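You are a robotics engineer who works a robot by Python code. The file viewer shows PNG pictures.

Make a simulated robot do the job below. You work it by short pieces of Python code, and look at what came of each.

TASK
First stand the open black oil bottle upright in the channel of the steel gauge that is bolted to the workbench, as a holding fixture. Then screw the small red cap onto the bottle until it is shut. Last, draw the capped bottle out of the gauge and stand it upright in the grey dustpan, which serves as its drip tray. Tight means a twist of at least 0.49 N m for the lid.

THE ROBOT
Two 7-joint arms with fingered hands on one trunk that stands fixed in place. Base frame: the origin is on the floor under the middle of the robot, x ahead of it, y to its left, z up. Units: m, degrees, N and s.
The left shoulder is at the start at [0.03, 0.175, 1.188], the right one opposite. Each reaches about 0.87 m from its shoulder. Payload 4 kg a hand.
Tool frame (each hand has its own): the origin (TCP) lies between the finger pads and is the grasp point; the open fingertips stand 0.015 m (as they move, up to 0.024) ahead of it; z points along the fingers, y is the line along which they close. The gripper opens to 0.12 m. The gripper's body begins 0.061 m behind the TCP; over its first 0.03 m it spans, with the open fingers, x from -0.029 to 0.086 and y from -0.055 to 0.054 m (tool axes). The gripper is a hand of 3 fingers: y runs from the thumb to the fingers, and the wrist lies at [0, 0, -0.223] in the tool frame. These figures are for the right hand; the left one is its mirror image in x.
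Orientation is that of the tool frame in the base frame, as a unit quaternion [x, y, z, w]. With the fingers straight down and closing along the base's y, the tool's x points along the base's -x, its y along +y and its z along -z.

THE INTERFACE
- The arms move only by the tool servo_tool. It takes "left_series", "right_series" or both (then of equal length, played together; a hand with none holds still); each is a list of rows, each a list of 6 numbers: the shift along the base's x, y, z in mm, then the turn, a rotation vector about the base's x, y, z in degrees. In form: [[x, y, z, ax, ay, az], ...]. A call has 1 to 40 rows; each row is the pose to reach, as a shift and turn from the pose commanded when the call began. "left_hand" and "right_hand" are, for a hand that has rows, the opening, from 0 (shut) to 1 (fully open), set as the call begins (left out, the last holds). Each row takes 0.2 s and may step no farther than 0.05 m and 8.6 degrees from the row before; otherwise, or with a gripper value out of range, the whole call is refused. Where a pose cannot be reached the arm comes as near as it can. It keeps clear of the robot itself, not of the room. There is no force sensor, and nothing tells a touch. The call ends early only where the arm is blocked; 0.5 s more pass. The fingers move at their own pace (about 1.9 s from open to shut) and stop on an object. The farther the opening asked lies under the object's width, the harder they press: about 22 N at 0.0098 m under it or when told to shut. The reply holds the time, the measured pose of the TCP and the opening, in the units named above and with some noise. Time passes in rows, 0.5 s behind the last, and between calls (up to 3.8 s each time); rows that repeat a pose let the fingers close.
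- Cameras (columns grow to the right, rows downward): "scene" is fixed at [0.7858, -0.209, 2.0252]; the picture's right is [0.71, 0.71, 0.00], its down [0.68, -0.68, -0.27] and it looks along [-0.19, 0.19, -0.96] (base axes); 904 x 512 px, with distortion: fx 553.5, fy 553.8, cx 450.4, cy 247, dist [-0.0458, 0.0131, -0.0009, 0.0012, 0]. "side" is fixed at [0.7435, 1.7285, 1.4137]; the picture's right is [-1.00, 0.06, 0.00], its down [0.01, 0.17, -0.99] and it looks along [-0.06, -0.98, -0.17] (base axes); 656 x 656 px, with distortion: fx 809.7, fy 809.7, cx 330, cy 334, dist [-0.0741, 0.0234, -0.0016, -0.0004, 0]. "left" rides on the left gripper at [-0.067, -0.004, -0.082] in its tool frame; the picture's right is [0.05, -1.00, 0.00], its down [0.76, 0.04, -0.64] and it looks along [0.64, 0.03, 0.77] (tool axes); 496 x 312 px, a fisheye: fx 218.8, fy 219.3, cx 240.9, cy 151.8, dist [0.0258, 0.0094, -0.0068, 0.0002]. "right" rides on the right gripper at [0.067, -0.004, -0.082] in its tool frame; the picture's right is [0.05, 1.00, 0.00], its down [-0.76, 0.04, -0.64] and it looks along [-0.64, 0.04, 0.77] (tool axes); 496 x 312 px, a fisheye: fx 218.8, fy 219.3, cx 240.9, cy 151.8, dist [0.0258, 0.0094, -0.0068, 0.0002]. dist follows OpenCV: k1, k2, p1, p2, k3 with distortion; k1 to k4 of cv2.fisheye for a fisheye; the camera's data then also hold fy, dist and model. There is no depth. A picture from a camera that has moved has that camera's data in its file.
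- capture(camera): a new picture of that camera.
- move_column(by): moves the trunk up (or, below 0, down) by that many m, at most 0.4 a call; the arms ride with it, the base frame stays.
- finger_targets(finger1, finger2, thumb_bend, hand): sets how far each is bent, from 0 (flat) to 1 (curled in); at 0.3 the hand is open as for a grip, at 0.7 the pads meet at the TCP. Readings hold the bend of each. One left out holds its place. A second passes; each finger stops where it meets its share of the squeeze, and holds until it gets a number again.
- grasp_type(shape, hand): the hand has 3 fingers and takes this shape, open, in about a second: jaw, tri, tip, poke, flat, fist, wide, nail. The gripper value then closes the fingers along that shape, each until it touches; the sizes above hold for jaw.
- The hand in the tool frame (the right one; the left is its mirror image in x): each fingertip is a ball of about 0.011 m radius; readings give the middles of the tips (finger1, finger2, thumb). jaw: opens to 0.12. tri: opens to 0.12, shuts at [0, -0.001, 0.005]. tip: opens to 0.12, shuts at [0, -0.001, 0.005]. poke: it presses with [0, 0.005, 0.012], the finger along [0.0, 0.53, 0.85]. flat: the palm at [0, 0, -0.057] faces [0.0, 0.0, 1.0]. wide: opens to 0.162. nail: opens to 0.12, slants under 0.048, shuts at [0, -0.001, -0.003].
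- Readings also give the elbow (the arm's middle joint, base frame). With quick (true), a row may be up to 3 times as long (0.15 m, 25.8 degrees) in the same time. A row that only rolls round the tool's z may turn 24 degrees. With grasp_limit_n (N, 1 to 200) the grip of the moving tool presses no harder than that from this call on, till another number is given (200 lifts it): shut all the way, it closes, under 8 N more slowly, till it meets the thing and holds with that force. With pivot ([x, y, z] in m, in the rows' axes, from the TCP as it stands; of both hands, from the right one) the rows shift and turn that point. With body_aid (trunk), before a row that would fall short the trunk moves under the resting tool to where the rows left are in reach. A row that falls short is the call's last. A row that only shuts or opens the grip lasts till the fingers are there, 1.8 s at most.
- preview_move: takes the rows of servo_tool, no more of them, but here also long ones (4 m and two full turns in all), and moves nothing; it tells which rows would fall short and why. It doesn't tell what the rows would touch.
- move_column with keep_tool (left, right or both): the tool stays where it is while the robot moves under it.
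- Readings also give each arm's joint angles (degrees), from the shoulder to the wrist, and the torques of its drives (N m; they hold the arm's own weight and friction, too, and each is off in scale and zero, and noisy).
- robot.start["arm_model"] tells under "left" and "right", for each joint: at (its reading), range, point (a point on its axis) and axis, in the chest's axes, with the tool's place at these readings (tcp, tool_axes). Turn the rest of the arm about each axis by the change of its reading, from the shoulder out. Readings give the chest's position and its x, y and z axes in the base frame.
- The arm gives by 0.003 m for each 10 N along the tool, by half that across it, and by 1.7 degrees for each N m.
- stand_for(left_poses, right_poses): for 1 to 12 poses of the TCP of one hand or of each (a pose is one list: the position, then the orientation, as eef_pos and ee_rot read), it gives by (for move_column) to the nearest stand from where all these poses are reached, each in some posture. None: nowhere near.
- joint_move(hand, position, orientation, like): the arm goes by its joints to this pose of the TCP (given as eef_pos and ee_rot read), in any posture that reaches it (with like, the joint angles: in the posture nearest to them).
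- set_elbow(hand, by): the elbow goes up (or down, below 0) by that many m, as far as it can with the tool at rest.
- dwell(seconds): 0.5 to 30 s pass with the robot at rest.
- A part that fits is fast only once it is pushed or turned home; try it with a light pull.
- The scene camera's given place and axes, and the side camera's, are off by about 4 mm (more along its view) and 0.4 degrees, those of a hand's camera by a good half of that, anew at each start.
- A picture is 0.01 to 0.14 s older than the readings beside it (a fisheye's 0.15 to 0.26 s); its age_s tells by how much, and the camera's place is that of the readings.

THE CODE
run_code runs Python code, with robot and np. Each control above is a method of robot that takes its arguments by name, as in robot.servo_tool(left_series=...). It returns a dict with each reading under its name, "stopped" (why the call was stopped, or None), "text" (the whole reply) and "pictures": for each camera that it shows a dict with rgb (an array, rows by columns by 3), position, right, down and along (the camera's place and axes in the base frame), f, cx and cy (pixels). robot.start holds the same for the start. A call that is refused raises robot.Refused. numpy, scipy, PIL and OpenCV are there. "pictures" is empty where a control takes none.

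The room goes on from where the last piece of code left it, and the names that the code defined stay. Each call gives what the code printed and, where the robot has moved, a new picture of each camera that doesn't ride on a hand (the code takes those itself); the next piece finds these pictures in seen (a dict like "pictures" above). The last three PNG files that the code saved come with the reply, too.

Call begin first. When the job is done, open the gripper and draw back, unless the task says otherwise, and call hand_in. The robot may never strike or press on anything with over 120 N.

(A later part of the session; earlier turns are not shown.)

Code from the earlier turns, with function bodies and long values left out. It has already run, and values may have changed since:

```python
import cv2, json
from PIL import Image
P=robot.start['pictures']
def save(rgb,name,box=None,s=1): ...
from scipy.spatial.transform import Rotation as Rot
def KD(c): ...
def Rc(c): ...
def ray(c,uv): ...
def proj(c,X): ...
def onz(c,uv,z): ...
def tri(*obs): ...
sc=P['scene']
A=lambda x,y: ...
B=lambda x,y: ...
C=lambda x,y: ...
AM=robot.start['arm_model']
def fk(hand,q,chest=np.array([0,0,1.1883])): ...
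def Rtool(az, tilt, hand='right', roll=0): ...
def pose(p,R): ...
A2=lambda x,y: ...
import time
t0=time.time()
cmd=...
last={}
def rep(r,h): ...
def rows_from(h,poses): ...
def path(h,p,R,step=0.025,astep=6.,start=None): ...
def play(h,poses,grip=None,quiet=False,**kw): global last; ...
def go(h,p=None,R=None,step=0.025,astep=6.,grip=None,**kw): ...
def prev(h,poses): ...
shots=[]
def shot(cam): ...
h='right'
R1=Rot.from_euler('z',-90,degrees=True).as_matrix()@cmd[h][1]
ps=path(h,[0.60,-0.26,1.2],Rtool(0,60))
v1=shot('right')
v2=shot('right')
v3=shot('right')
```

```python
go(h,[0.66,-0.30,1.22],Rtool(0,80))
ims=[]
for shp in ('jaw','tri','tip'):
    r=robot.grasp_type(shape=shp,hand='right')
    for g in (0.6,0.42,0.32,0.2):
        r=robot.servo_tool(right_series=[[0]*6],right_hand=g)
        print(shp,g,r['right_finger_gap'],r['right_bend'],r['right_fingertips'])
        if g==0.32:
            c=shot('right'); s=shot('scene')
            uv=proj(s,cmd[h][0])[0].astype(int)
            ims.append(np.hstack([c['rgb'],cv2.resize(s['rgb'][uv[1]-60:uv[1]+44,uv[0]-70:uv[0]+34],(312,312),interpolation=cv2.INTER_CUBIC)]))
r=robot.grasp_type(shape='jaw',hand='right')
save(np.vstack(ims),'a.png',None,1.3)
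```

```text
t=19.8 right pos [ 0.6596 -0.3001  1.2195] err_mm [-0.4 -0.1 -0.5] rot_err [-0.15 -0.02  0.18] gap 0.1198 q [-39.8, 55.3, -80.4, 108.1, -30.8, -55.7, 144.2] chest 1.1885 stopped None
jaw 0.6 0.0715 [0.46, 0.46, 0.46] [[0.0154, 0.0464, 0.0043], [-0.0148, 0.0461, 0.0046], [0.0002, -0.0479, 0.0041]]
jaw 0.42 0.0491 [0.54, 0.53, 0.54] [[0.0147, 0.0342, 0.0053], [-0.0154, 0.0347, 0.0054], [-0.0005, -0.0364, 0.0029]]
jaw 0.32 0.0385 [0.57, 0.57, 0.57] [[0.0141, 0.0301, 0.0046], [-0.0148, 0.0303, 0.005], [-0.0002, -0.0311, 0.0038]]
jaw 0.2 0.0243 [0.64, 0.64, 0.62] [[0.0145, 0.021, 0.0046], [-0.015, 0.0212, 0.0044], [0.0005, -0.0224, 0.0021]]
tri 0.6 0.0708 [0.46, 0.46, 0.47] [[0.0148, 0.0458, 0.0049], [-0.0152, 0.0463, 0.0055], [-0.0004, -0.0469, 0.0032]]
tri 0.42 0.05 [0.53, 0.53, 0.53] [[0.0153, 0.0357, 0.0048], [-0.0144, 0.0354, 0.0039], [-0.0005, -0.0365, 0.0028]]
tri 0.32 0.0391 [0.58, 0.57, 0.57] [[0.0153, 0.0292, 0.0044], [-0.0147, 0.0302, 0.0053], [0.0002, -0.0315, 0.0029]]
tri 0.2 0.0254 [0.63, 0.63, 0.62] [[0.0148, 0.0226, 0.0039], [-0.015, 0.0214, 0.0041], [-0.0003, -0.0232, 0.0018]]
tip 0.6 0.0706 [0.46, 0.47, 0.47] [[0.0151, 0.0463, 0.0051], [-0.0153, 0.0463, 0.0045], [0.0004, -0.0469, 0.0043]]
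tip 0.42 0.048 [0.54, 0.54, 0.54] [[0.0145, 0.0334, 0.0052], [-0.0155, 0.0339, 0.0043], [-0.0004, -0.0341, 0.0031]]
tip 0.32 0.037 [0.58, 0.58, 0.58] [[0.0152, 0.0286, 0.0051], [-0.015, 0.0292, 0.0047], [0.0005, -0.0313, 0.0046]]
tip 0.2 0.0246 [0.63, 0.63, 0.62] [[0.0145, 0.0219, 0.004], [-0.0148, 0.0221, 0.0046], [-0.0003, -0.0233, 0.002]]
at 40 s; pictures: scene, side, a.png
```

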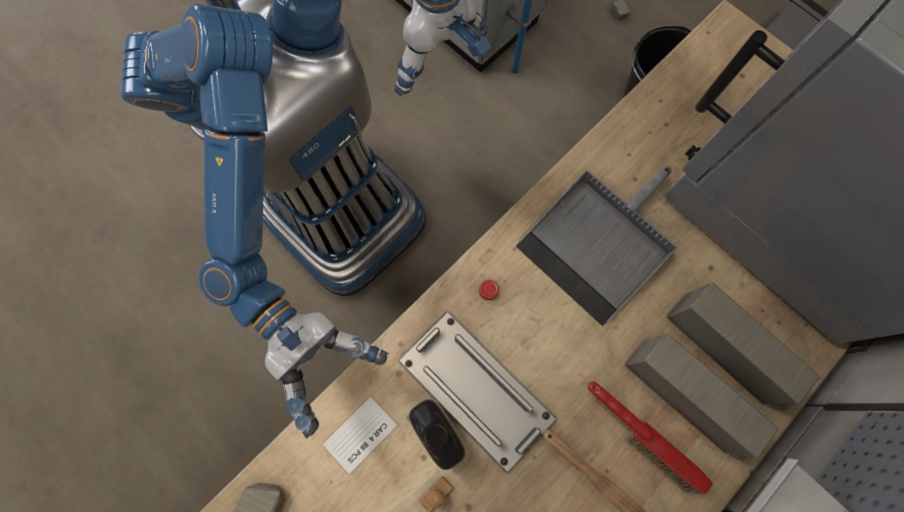

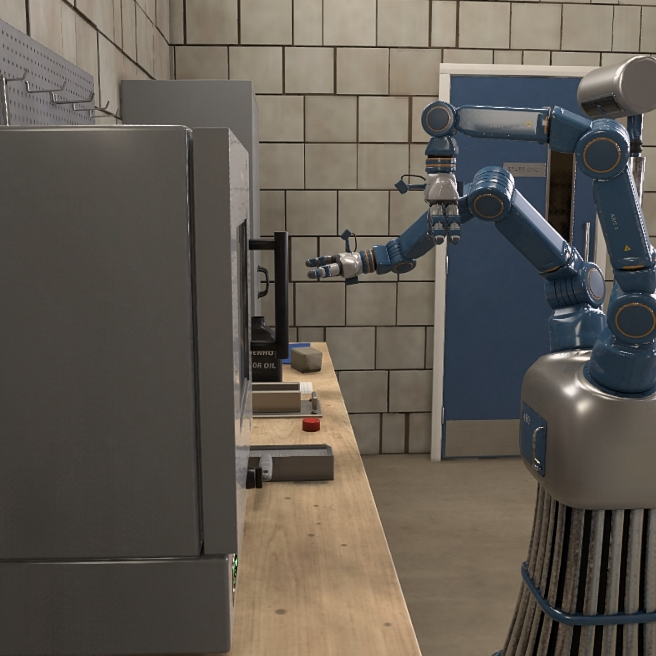

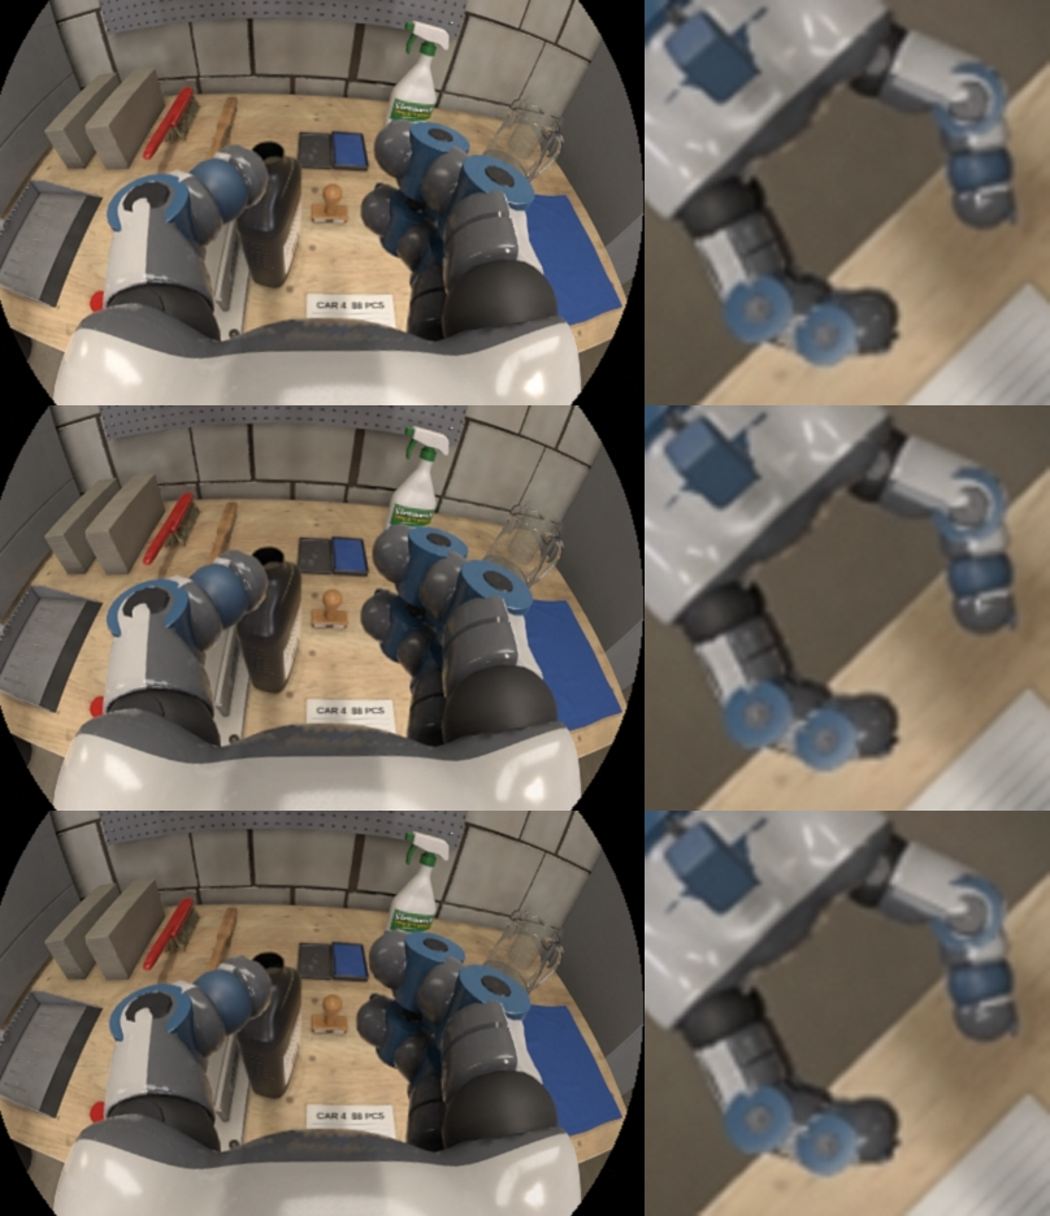

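```python
def rect(c,z=0.90,x0=0.58,x1=1.1,y0=-0.6,y1=0.2,res=0.001):
    xs=np.arange(x1,x0,-res);ys=np.arange(y1,y0,-res)
    X,Y=np.meshgrid(xs,ys,indexing='ij')
    uv=proj(c,np.c_[X.ravel(),Y.ravel(),np.full(X.size,z)]).reshape(*X.shape,2).astype(np.float32)
    return cv2.remap(c['rgb'],uv[...,0],uv[...,1],cv2.INTER_CUBIC),xs,ys
ims=[rect(c)[0] for c in (sc,v1,v2,v3)]
save(np.vstack([np.hstack(ims[:2]),np.hstack(ims[2:])]),'a.png')
```

```text
at 40 s; pictures: a.png
```

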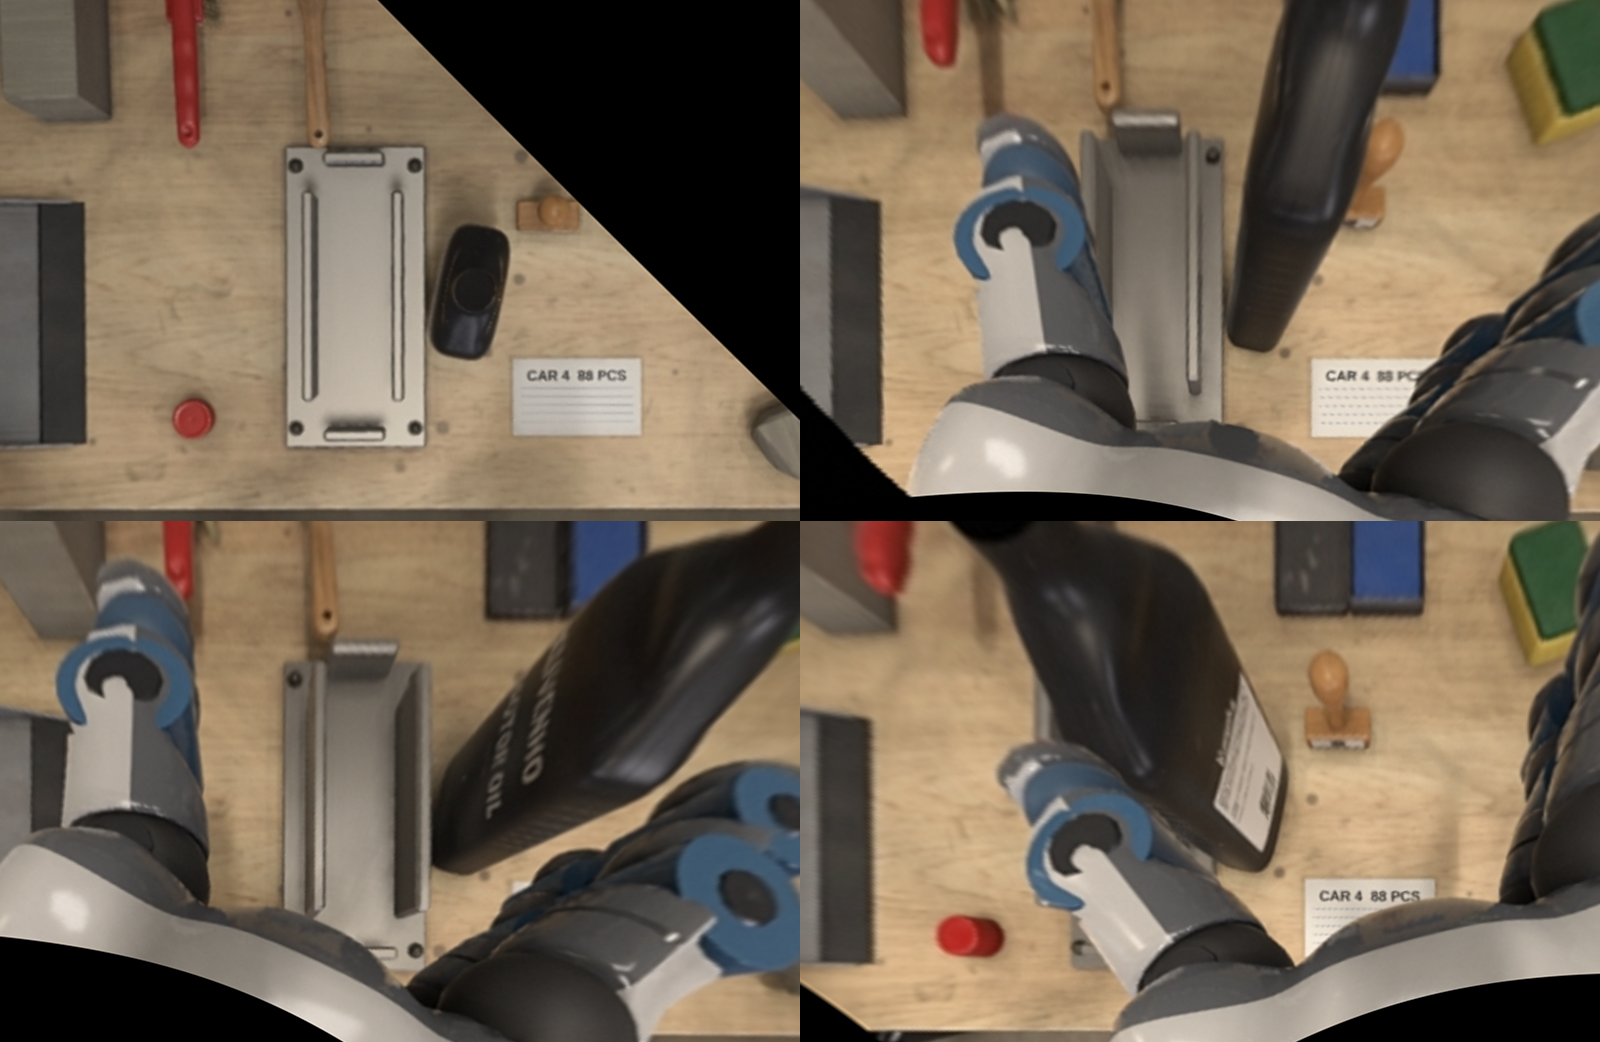

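```python
def still(cam='right',n=2):
    r=robot.dwell(seconds=0.5)
    cs=[robot.capture(camera=cam)['pictures'][cam] for i in range(n)]
    c=dict(cs[0]); c['rgb']=np.mean([x['rgb'] for x in cs],0).round().astype(np.uint8); c['name']=cam
    c['cmd']=[cmd['right'][0].copy(),cmd['right'][1].copy()]; c['read']=r
    shots.append(c); return c
views=[]
for p,R in [([0.70,-0.36,1.14],Rtool(15,70)),([0.70,-0.25,1.17],Rtool(-5,55)),([0.70,-0.13,1.15],Rtool(-25,65)),([0.72,-0.06,1.12],Rtool(10,50)),([0.68,-0.02,1.06],Rtool(25,40)),([0.66,-0.12,1.10],Rtool(20,75))]:
    go(h,p,R); views.append(still())
ims=[rect(c,x0=0.58,x1=1.05,y0=-0.5,y1=0.25,res=0.00125)[0] for c in views]
save(np.vstack([np.hstack(ims[:3]),np.hstack(ims[3:])]),'a.png')
ims=[c['rgb'] for c in views]
save(np.vstack([np.hstack(ims[:2]),np.hstack(ims[2:4]),np.hstack(ims[4:])]),'b.png',None,1.5)
```

```text
t=42.2 right pos [ 0.7006 -0.3609  1.1392] err_mm [ 0.6 -0.9 -0.8] rot_err [ 0.04  0.22 -0.07] gap 0.1179 q [-13.8, 60.7, -72.2, 83.3, -53.0, -65.4, 156.1] chest 1.1882 stopped None
t=44.7 right pos [ 0.7017 -0.2507  1.1706] err_mm [ 1.7 -0.7  0.6] rot_err [-0.03 -0.23 -0.18] gap 0.1179 q [-13.5, 34.7, -22.6, 90.0, -88.8, 4.1, 172.6] chest 1.1884 stopped None
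t=47.0 right pos [ 0.7022 -0.1288  1.1482] err_mm [ 2.2  1.2 -1.8] rot_err [-0.03 -0.22 -0.19] gap 0.1179 q [-56.3, 74.2, -73.0, 88.7, -27.2, 3.9, 172.8] chest 1.1883 stopped None
t=49.8 right pos [ 0.7198 -0.0605  1.1208] err_mm [-0.2 -0.5  0.8] rot_err [-0.02 -0.25 -0.14] gap 0.1179 q [-21.4, 47.9, -16.0, 81.1, -45.9, 7.5, 129.8] chest 1.1885 stopped None
t=51.8 right pos [ 0.678 -0.021  1.059] err_mm [-2. -1. -1.] rot_err [-0.03 -0.1  -0.21] gap 0.1179 q [-6.3, 50.1, 7.7, 82.4, -45.0, 16.9, 107.9] chest 1.1885 stopped None
t=54.4 right pos [ 0.6596 -0.1207  1.0982] err_mm [-0.4 -0.7 -1.8] rot_err [-0.    0.35 -0.2 ] gap 0.1179 q [-18.1, 45.0, -28.3, 109.4, -28.9, -48.9, 103.4] chest 1.1888 stopped None
at 55 s; pictures: scene, side, a.png, b.png
```

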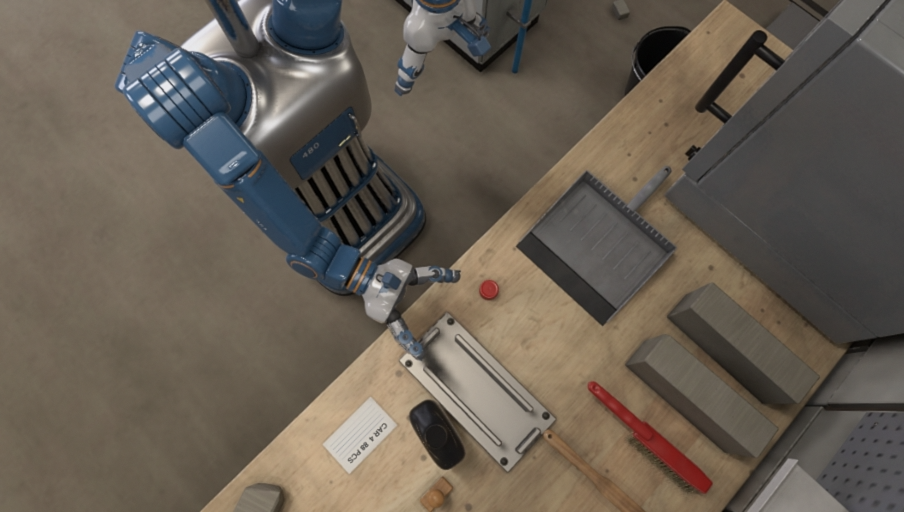

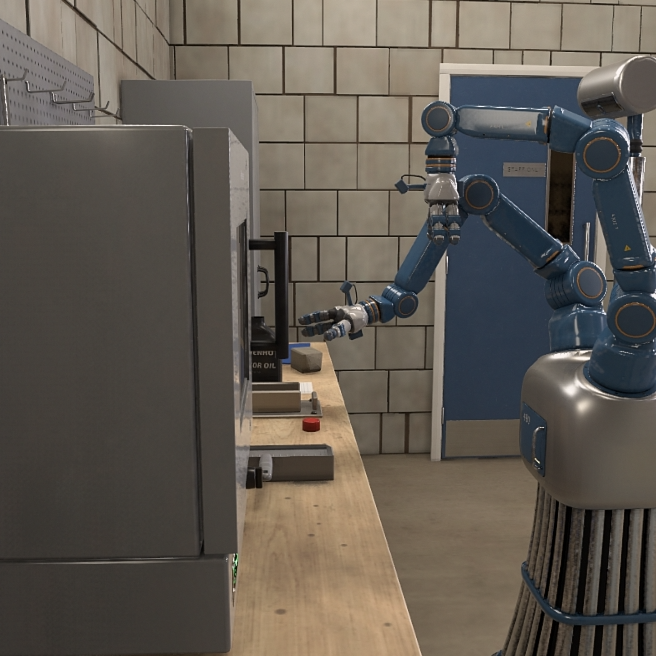

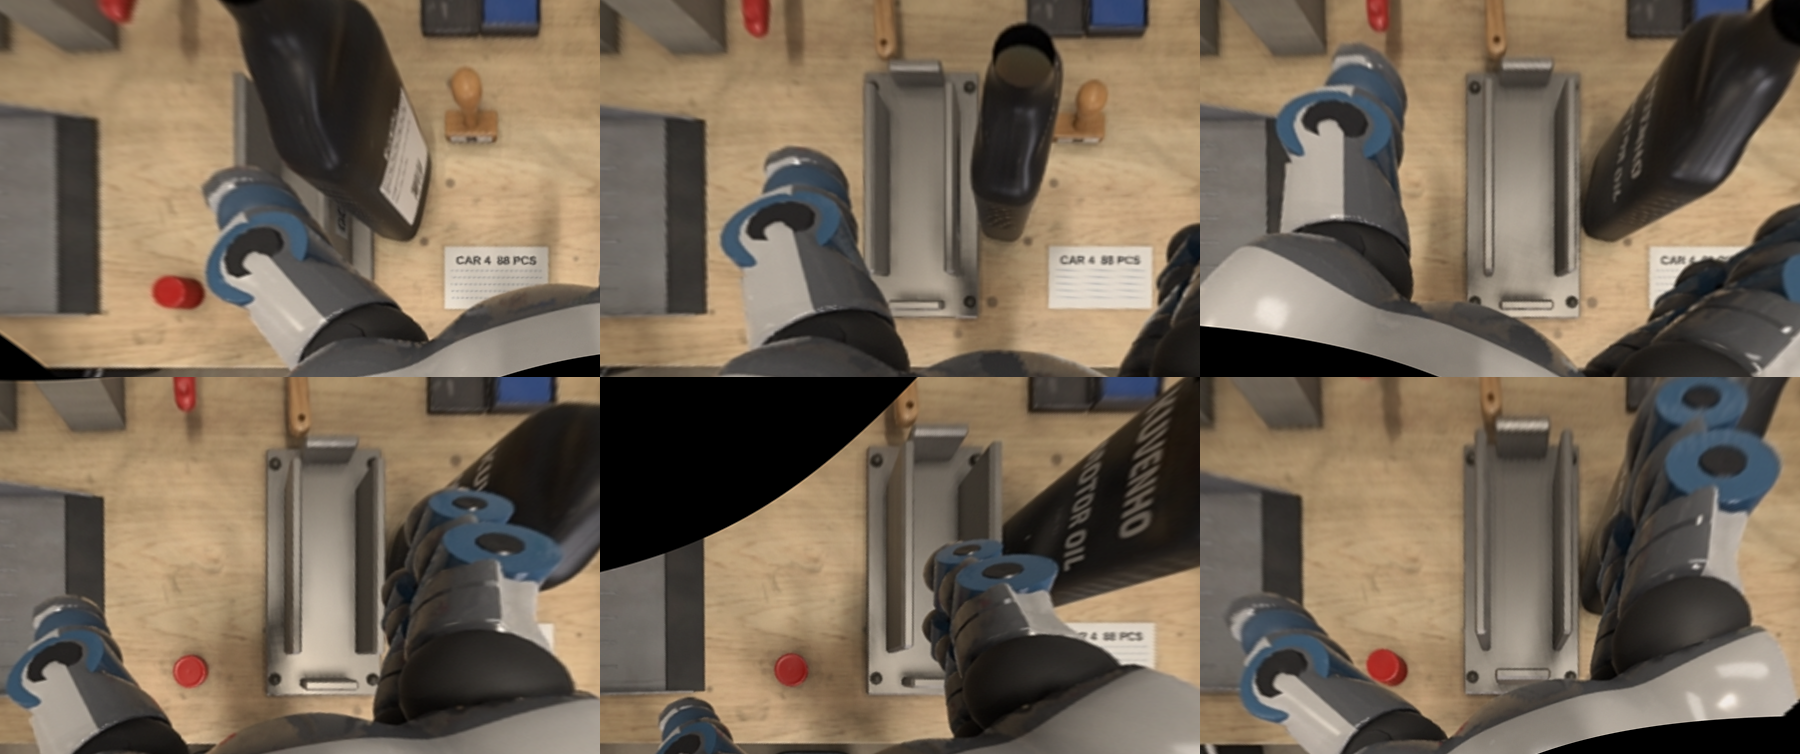

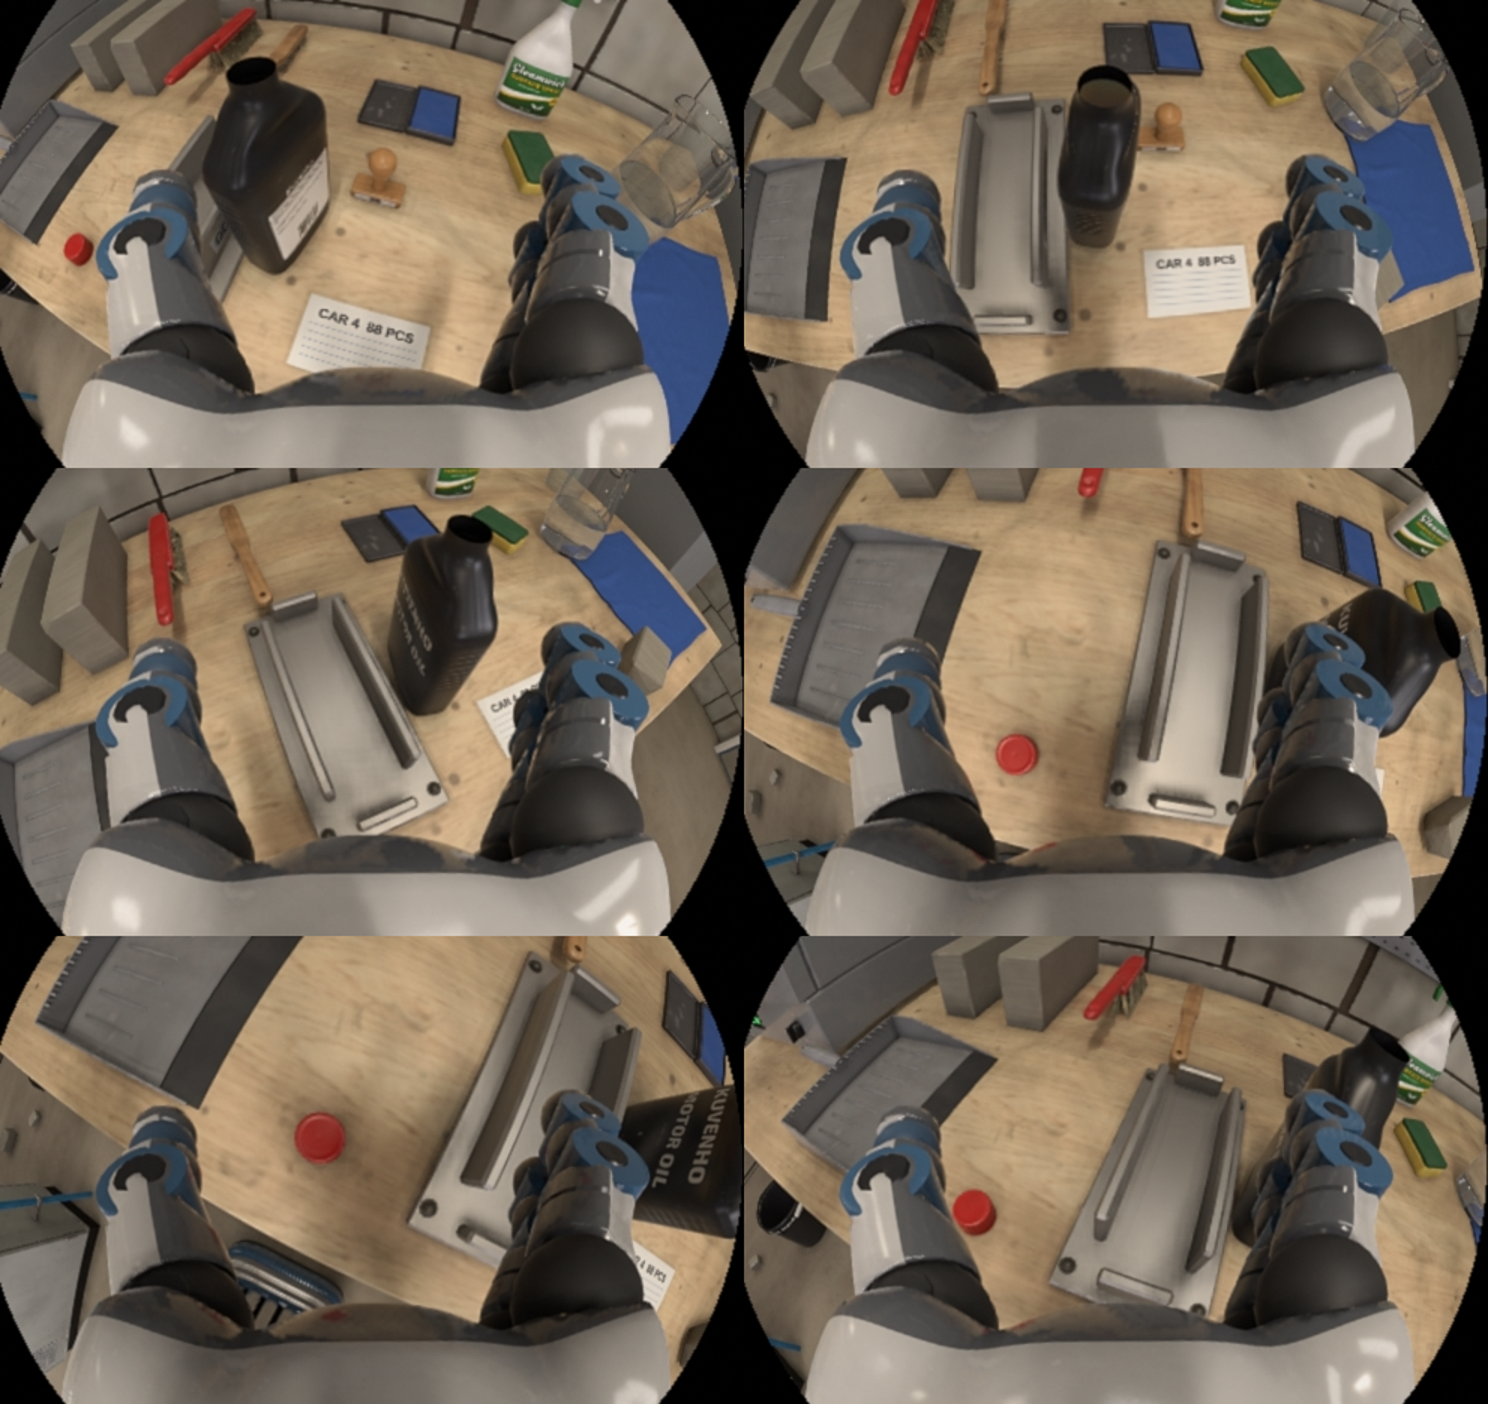

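```python
from scipy.optimize import least_squares
def gray(im):
    g=cv2.cvtColor(im,cv2.COLOR_RGB2GRAY).astype(np.float32); g=np.log(g+10)
    return cv2.GaussianBlur(g,(0,0),1.2)-cv2.GaussianBlur(g,(0,0),7)
kw=dict(x0=0.58,x1=1.05,y0=-0.55,y1=0.35,res=0.001)
rs,xs,ys=rect(sc,**kw); gs=gray(rs)
def w2i(x,y): return int(round((xs[0]-x)/0.001)),int(round((ys[0]-y)/0.001))
# bench mask in scene
hsv=cv2.cvtColor(rs,cv2.COLOR_RGB2HSV)
wood=((hsv[...,0]>10)&(hsv[...,0]<24)&(hsv[...,1]>55)&(hsv[...,1]<135)&(hsv[...,2]>85)).astype(np.uint8)
wood=cv2.morphologyEx(wood,cv2.MORPH_CLOSE,np.ones((13,13),np.uint8))
i0,j0=w2i(0.745,-0.31);i1,j1=w2i(0.66,-0.445); wood[i0:i1,j0:j1]=1
i0,j0=w2i(1.049,-0.06);i1,j1=w2i(0.64,-0.24); wood[i0:i1,j0:j1]=0
i0,j0=w2i(0.93,-0.2);i1,j1=w2i(0.86,-0.4); wood[i0:i1,j0:j1]=0
mk=cv2.erode(wood,np.ones((33,33),np.uint8)); mk[:30]=0;mk[-30:]=0;mk[:,:30]=0;mk[:,-30:]=0
pts=cv2.goodFeaturesToTrack(gs,150,0.001,16,mask=mk,blockSize=11).reshape(-1,2).astype(int)
feat=[(xs[i],ys[j],'b') for j,i in pts]
for x,y in [(0.6715,-0.096),(0.6715,-0.2145),(0.934,-0.096),(0.934,-0.2145)]: feat.append((x,y,'p'))
for x,y in [(0.658,0.1144),(0.8982,0.1166)]: feat.append((x,y,'d'))
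allv=[P['right'],v1,v2,v3]+views
obs=[]
def match(c,vi):
    out=[]
    g=gray(rect(c,**kw)[0])
    for k,(x,y,t) in enumerate(feat):
        w=15 if t=='b' else 9; s=12
        i,j=w2i(x,y)
        T=gs[i-w:i+w+1,j-w:j+w+1]; S=g[i-w-s:i+w+s+1,j-w-s:j+w+s+1]
        if S.shape!=(2*(w+s)+1,)*2: continue
        m=cv2.matchTemplate(S,T,cv2.TM_CCOEFF_NORMED); a,b=np.unravel_index(m.argmax(),m.shape)
        if m[a,b]<0.78 or min(a,b)==0 or max(a,b)==2*s: continue
        da=0.5*(m[a-1,b]-m[a+1,b])/(m[a-1,b]-2*m[a,b]+m[a+1,b]);db=0.5*(m[a,b-1]-m[a,b+1])/(m[a,b-1]-2*m[a,b]+m[a,b+1])
        X=[xs[i]-(a+da-s)*.001,ys[j]-(b+db-s)*.001,0.9]
        out.append((vi,k,proj(c,X)[0],proj(sc,[xs[i],ys[j],0.9])[0],m[a,b]))
    return out
for vi,c in enumerate(allv):
    o=match(c,vi); obs+=o; print(vi,len(o))
def adj(c,d):
    c=dict(c); R=Rc(c).T; R2=R@Rot.from_rotvec(np.radians(d[3:6])).as_matrix()
    u,_,vt=np.linalg.svd(R2);R2=u@vt
    c['position']=np.array(c['position'])+R@(np.array(d[:3])/1000); c['right'],c['down'],c['along']=R2.T; return c
def resid(x):
    he=x[:6]; scn=adj(sc,x[6:12]); zz={'b':x[12],'p':x[12]+x[13],'d':x[12]+0.001}
    cs=[adj(adj(c,he),x[14+6*i:20+6*i]) for i,c in enumerate(allv)]
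    r=[]
    for vi in range(len(allv)):
        o=[q for q in obs if q[0]==vi]
        if not o: continue
        X=[onz(scn,q[3],zz[feat[q[1]][2]]) for q in o]
        r.append(((proj(cs[vi],X)-np.array([q[2] for q in o]))/0.4).ravel())
    r.append(he/np.array([2.5]*3+[.25]*3)); r.append(x[6:12]/np.array([4,4,6,.4,.4,.4]))
    for i in range(len(allv)):
        r.append(x[14+6*i:20+6*i]/np.array([.8]*3+[.15]*3)/(3 if i in(1,2,3) else 1))
    return np.concatenate(r)
x0=np.zeros(14+6*len(allv));x0[12]=0.9;x0[13]=0.008
sol=least_squares(resid,x0,loss='soft_l1',x_scale=np.r_[np.ones(12),.001,.001,np.ones(6*len(allv))],max_nfev=30)
x=sol.x; print('he',x[:6],'scene',x[6:12],'z',x[12:14]); print(x[14:].reshape(-1,6))
r=resid(x)[:2*len(obs)]*0.4; print(np.median(abs(r)),np.percentile(abs(r),90))
cov=np.linalg.inv(sol.jac.T@sol.jac); print(np.sqrt(np.diag(cov))[:14])
```

```text
0 72
1 60
2 16
3 49
4 74
5 71
6 34
7 75
8 62
9 54
he [-0.3035  1.8365  1.4068 -0.1533 -0.119   0.0687] scene [-1.0562 -0.6797  1.4259  0.1953  0.2045  0.1944] z [0.8999 0.0075]
[[-0.1014  0.026   0.5074 -0.0245  0.0189 -0.0618]
 [-2.0556 -0.1868 -0.3734  0.0358  0.1192  0.0469]
 [-0.8474 -0.2938 -0.7206  0.0964  0.1124 -0.2099]
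 [ 1.2224  0.5185  0.3018 -0.1256  0.1032 -0.0132]
 [ 0.8765  0.1054  0.2951 -0.0783  0.0938 -0.0531]
 [-0.8522  0.1709 -0.2217 -0.0203 -0.0826 -0.016 ]
 [ 0.1426  0.0527 -1.3515  0.0014  0.0241  0.085 ]
 [ 0.262  -0.1048  0.      0.0438 -0.053   0.0181]
 [-0.435   0.2567  0.8002  0.142  -0.0979  0.0133]
 [ 0.2027 -0.3794 -0.162  -0.0961  0.0077  0.0645]]
0.11101606073809478 0.4021128720753396
[0.6725 0.7036 1.5267 0.0774 0.0727 0.1231 2.7027 2.3738 2.9857 0.1265 0.1431 0.1186 0.0015 0.0004]
at 55 s; pictures: none, as the robot has not moved
```

```python
HE=x[:6].copy(); SCD=x[6:12].copy()
cal=[adj(adj(c,HE),x[14+6*i:20+6*i]) for i,c in enumerate(allv)]
scn=adj(sc,SCD)
D15=lambda x,y,k:(( (x-744*(k%2))+.5)/1.5-.5,((y-468*(k//2))+.5)/1.5-.5)
neck,e=tri((scn,A(263,706)),(cal[1],C(489,79)),(cal[2],C(676,101)),(cal[3],C(305,105)),(cal[4],D15(252,69,0)),(cal[5],D15(1105,86,1)),(cal[6],D15(469,528,2)))
print(neck,e)
def circ(c,r,n=48): 
    a=np.linspace(0,2*np.pi,n); return np.array(c)+np.c_[r*np.cos(a),r*np.sin(a),0*a]
def rbox(c,L,W,yaw,z,r=0.012):
    pts=[]
    for k,(sx,sy) in enumerate([(1,1),(-1,1),(-1,-1),(1,-1)]):
        for a in np.linspace(k*90,k*90+90,6): pts.append([sx*(L/2-r)+r*np.cos(np.radians(a)),sy*(W/2-r)+r*np.sin(np.radians(a)),0])
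    pts.append(pts[0]); p=Rot.from_euler('z',yaw,degrees=True).apply(pts); return p+np.array([c[0],c[1],z])
def overlay(c,curves,box=None,s=3,gam=0.7,size=None):
    im=(255*(c['rgb']/255.)**gam).astype(np.uint8)
    if box is None: box=(0,0,im.shape[1],im.shape[0])
    box=[int(b) for b in box]
    im=np.array(Image.fromarray(im).crop(box)); im=cv2.resize(im,None,fx=s,fy=s,interpolation=cv2.INTER_CUBIC)
    cols=[(0,255,0),(255,255,0),(0,255,255),(255,0,255)]
    for k,cv in enumerate(curves):
        cv=np.array(cv,float)
        if len(cv)<6 and len(cv)>1: cv=np.vstack([np.linspace(a,b,10) for a,b in zip(cv[:-1],cv[1:])])
        uv=((proj(c,cv)-np.array(box[:2])+.5)*s-.5)
        if len(uv)==1: cv2.circle(im,tuple(uv[0].astype(int)),2,cols[k%4],-1)
        else: cv2.polylines(im,[(uv*16).astype(np.int32)],False,cols[k%4],1,cv2.LINE_AA,4)
    return im
def around(c,X,w,hh=None):
    u,v=proj(c,X)[0]; hh=hh or w; return (int(u-w),int(v-hh),int(u-w)+2*w,int(v-hh)+2*hh)
cur=[circ(neck,0.0175),rbox(neck,0.116,0.052,-12,0.903),rbox(neck,0.116,0.052,-12,1.05)]
ims=[overlay(c,cur,around(c,neck-[0,0,0.07],80,100),3) for c in (cal[1],cal[2],cal[3],cal[5],cal[6])]+[overlay(scn,cur,around(scn,neck,40,50),6)]
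save(np.vstack([np.hstack(ims[:3]),np.hstack(ims[3:])]),'a.png')
rl=[]
for y in (-0.111,-0.197):
    rl.append([[0.703,y,0.955],[0.903,y,0.955]]); rl.append([[0.703,y,0.906],[0.703,y,0.955]])
ims=[overlay(c,rl,around(c,[0.79,-0.154,0.93],80,100),3) for c in (cal[6],cal[7],cal[9])]
save(np.hstack(ims),'b.png')
```

```text
[ 0.8032 -0.2588  1.1098] [0.0004, 0.0006, 0.0005, 0.0005, 0.0009, 0.0011, 0.0004]
at 55 s; pictures: a.png, b.png
```

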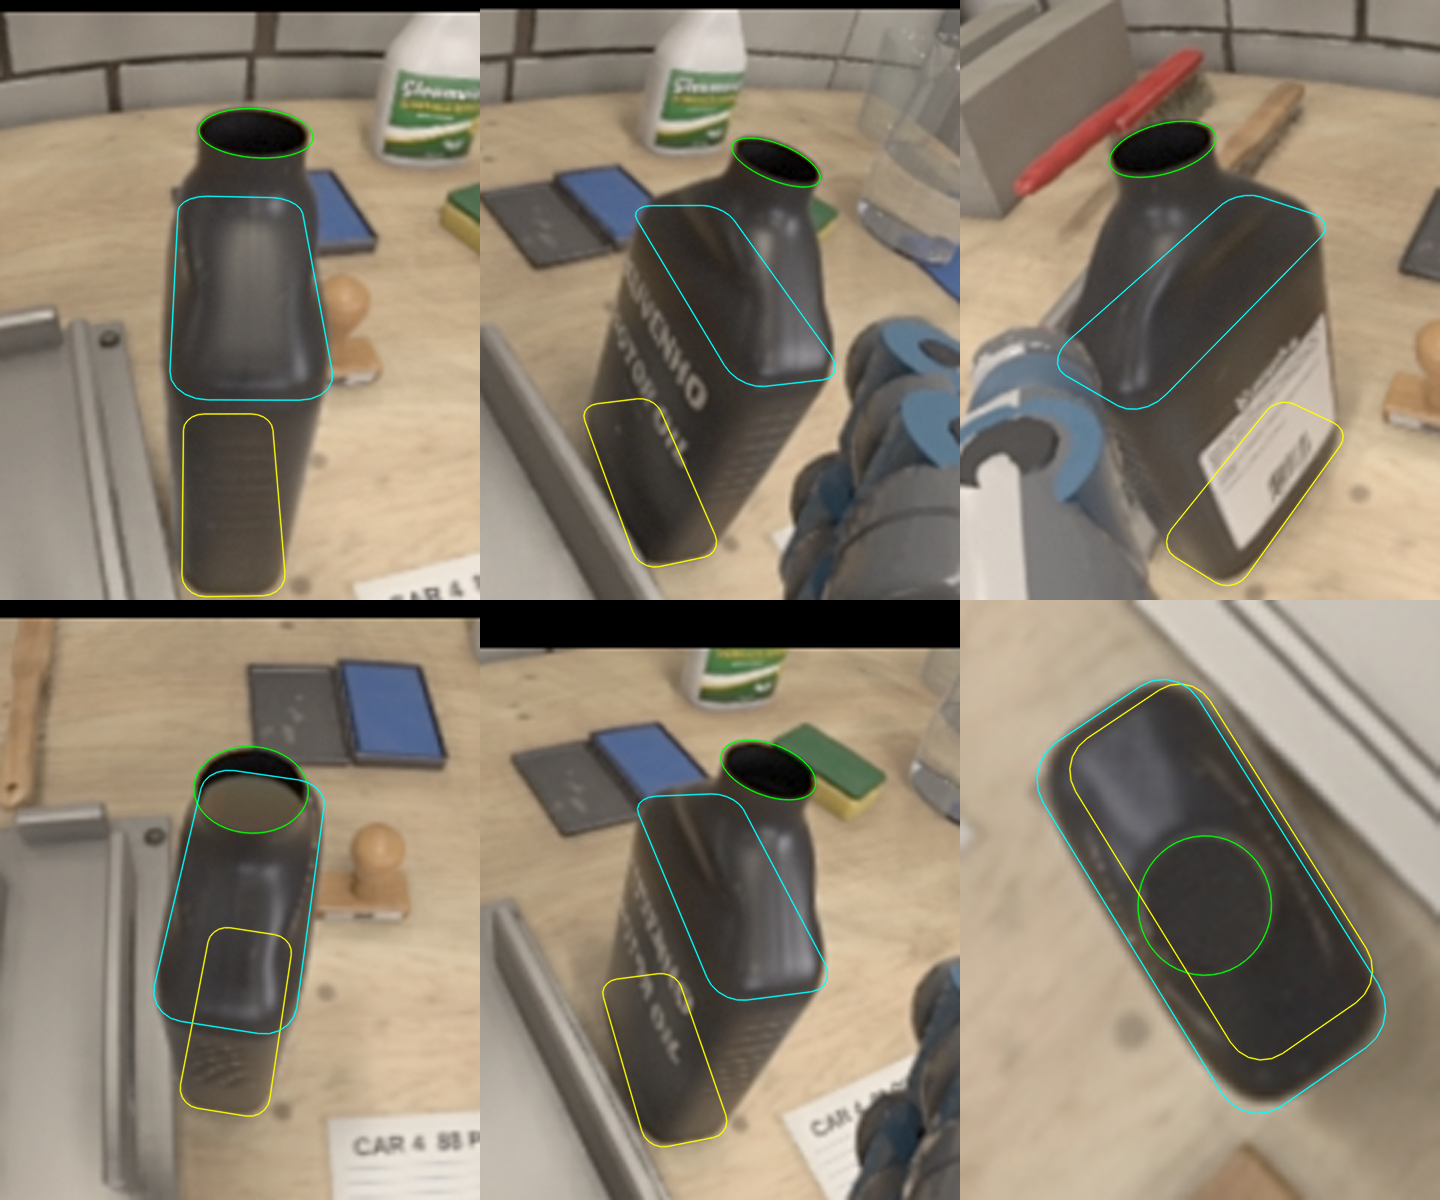

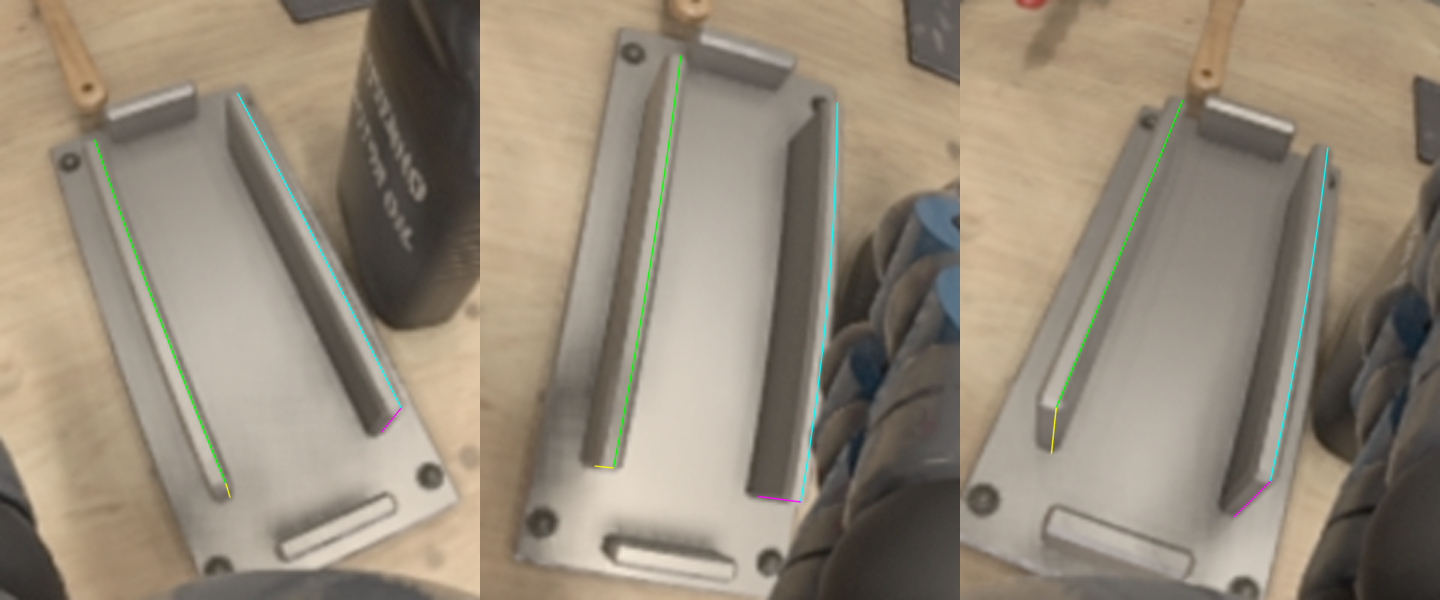

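```python
# wrist at shoulder height: z_tcp = 1.188-0.223*cos(t)
for t in (20,30):
    z=1.188-0.223*np.cos(np.radians(t))
    ps=[(np.array([0.66,-0.15,z]),Rtool(0,t))]+[(np.array([xx,-0.15,z]),Rtool(0,t)) for xx in np.arange(0.70,0.80,0.005)]
    print(t,[ (i+1,round(p[0][0],3)) for i,p in enumerate(ps)])
    print(prev(h,ps))
```

```text
20 [(1, np.float64(0.66)), (2, np.float64(0.7)), (3, np.float64(0.705)), (4, np.float64(0.71)), (5, np.float64(0.715)), (6, np.float64(0.72)), (7, np.float64(0.725)), (8, np.float64(0.73)), (9, np.float64(0.735)), (10, np.float64(0.74)), (11, np.float64(0.745)), (12, np.float64(0.75)), (13, np.float64(0.755)), (14, np.float64(0.76)), (15, np.float64(0.765)), (16, np.float64(0.77)), (17, np.float64(0.775)), (18, np.float64(0.78)), (19, np.float64(0.785)), (20, np.float64(0.79)), (21, np.float64(0.795)), (22, np.float64(0.8))]
right hand would fall short: row 13, 14, 15, 16, 17, 18, 19, 20, 21, 22 (row 13: the arm is stretched; short by 0.005 m and 0.0 degrees; no clear posture reaches the last pose from here; with body_aid the robot looks for a place from which the rows are in reach)
right fingertips at the last pose, as now bent (base frame): [[0.816, -0.22, 0.979], [0.788, -0.22, 0.969], [0.801, -0.078, 0.976]]
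30 [(1, np.float64(0.66)), (2, np.float64(0.7)), (3, np.float64(0.705)), (4, np.float64(0.71)), (5, np.float64(0.715)), (6, np.float64(0.72)), (7, np.float64(0.725)), (8, np.float64(0.73)), (9, np.float64(0.735)), (10, np.float64(0.74)), (11, np.float64(0.745)), (12, np.float64(0.75)), (13, np.float64(0.755)), (14, np.float64(0.76)), (15, np.float64(0.765)), (16, np.float64(0.77)), (17, np.float64(0.775)), (18, np.float64(0.78)), (19, np.float64(0.785)), (20, np.float64(0.79)), (21, np.float64(0.795)), (22, np.float64(0.8))]
right hand would fall short: row 20, 21, 22 (row 20: the arm is stretched; short by 0.005 m and 0.0 degrees; no clear posture reaches the last pose from here; it does with the tool turned by [0.0, -30.0, 0.0] degrees about the base axes; with body_aid the robot looks for a place from which the rows are in reach)
right fingertips at the last pose, as now bent (base frame): [[0.816, -0.22, 0.998], [0.79, -0.22, 0.983], [0.802, -0.078, 0.992]]
at 55 s; pictures: scene, side
```

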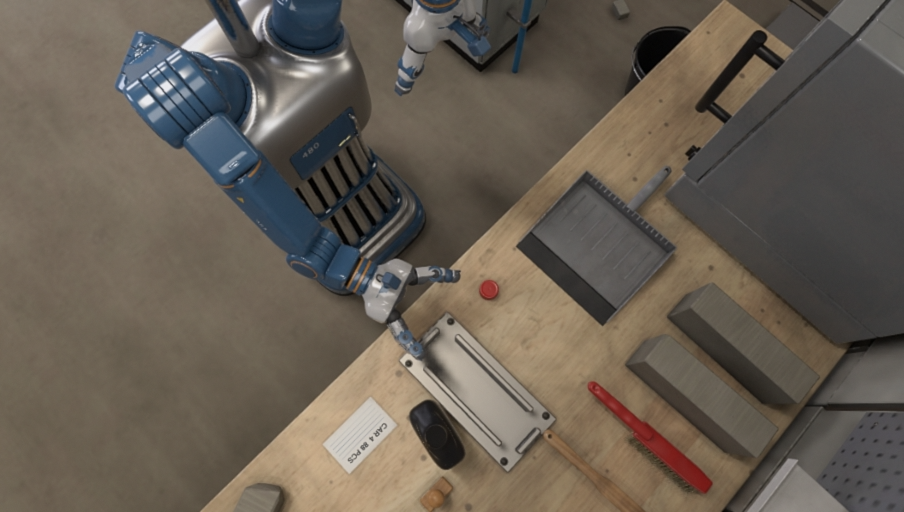

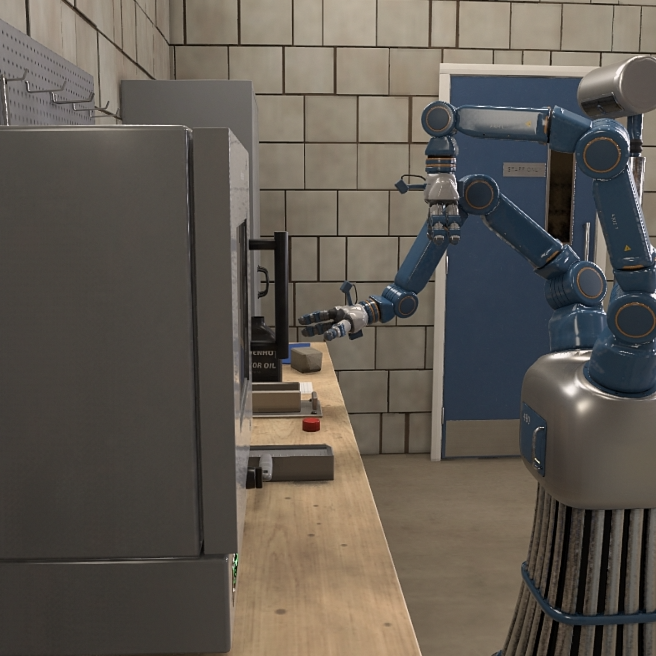

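```python
def dirz(a): return np.array([np.cos(np.radians(a)),np.sin(np.radians(a)),0])
Rg=Rtool(-12,70)
gb=np.array([neck[0],neck[1],1.015])-0.016*dirz(-12)
pre=gb-0.10*dirz(-12)
ps=path(h,[0.65,-0.21,1.06],Rg); ps+=path(h,pre,Rg,start=ps[-1])
print(prev(h,ps+path(h,gb,Rg,start=ps[-1])))
play(h,ps,grip=0.85)
c=adj(still(),HE)
cur=[circ(neck,0.0175),rbox(neck,0.113,0.051,-12,0.903),rbox(neck,0.113,0.051,-12,1.05)]
save(overlay(c,cur,None,2),'a.png')
```

```text
every row is in reach
right fingertips at the last pose, as now bent (base frame): [[0.783, -0.326, 1.027], [0.773, -0.324, 0.999], [0.805, -0.186, 1.014]]
t=57.8 right pos [ 0.6896 -0.2339  1.0155] err_mm [-0.1  0.8  0.5] rot_err [-0.16 -0.17 -0.01] gap 0.1015 q [-19.5, 59.8, -34.9, 100.4, 11.2, -43.8, 94.9] chest 1.1885 stopped None
at 58 s; pictures: scene, side, a.png
```

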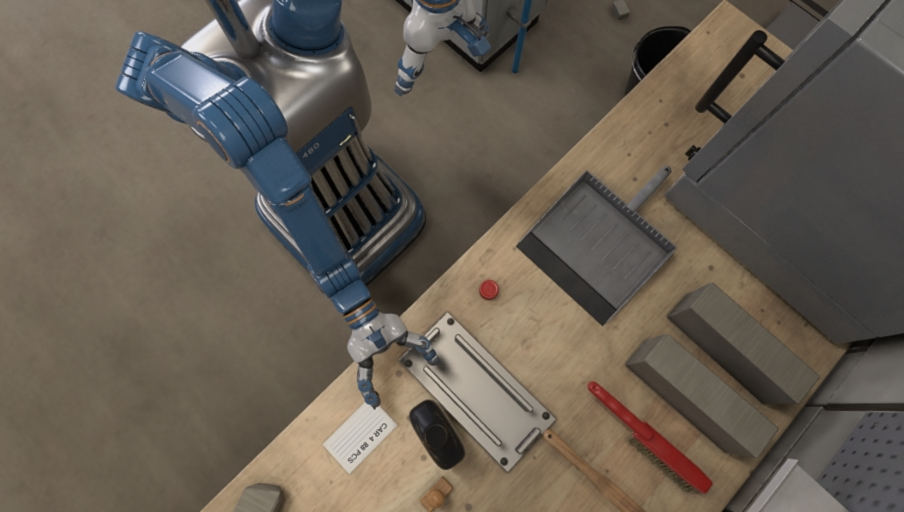

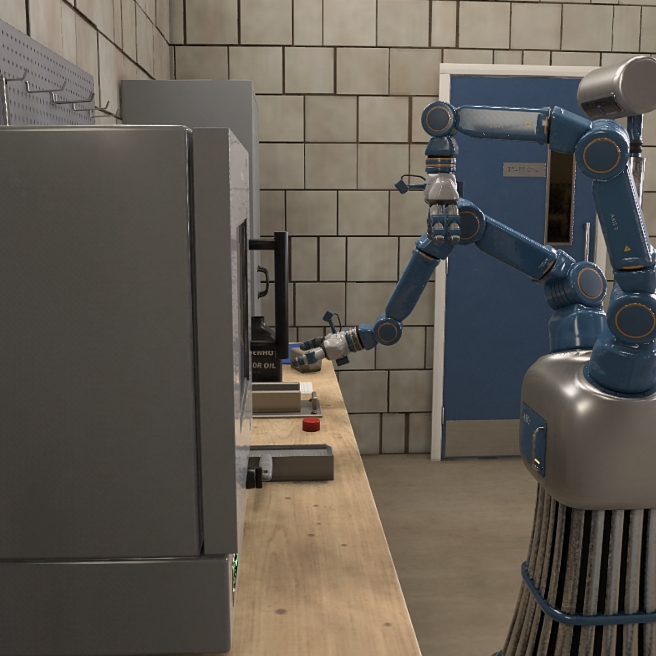

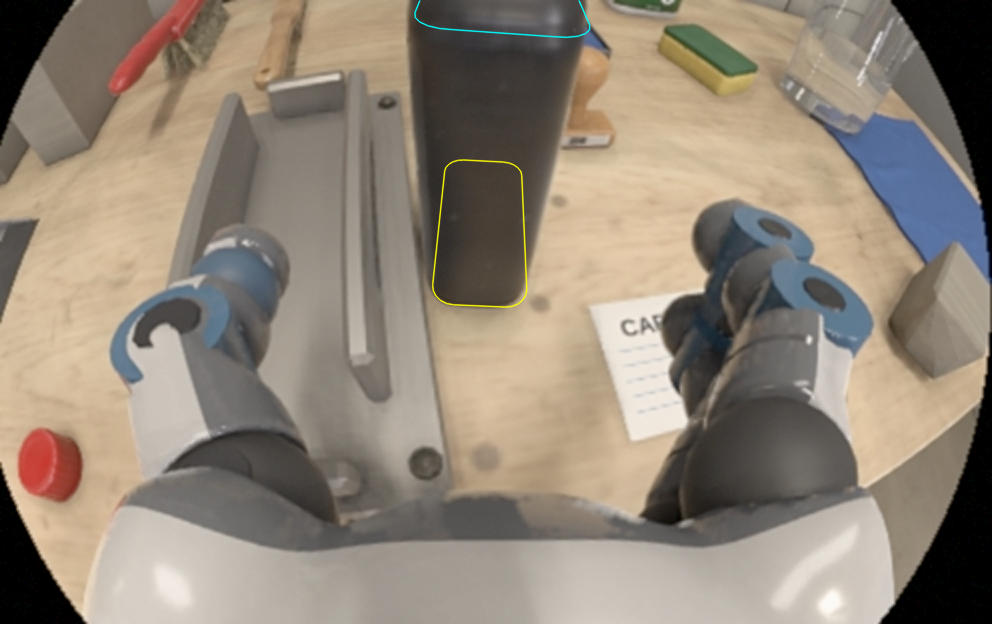

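```python
go(h,gb,Rg,step=0.012)
def hold(h,n=1,grip=None,**kw): return play(h,[(cmd[h][0].copy(),cmd[h][1].copy())]*n,grip,**kw)
r=hold(h,1,0.52)
c=adj(still(),HE); save(overlay(c,[],None,2),'a.png')
tq0=np.array(r['right_joint torques'])
s=adj(shot('scene'),SCD); save(overlay(s,cur,around(s,neck,60),6),'b.png')
print(r['right_fingertips'])
```

```text
t=61.1 right pos [ 0.7888 -0.2545  1.0133] err_mm [ 1.2  0.9 -1.7] rot_err [-0.16 -0.17 -0.01] gap 0.1015 q [-11.7, 69.7, -34.6, 71.1, 12.1, -26.5, 94.0] chest 1.1897 stopped None
t=62.6 right pos [ 0.7888 -0.2545  1.0134] err_mm [ 1.2  0.9 -1.6] rot_err [-0.16 -0.17 -0.01] gap 0.0608 q [-11.7, 69.7, -34.6, 71.2, 12.1, -26.5, 94.0] chest 1.1897 stopped None
[[0.0151, 0.0412, 0.0053], [-0.0156, 0.0409, 0.005], [-0.0005, -0.0422, 0.0034]]
at 63 s; pictures: scene, side, a.png, b.png
```

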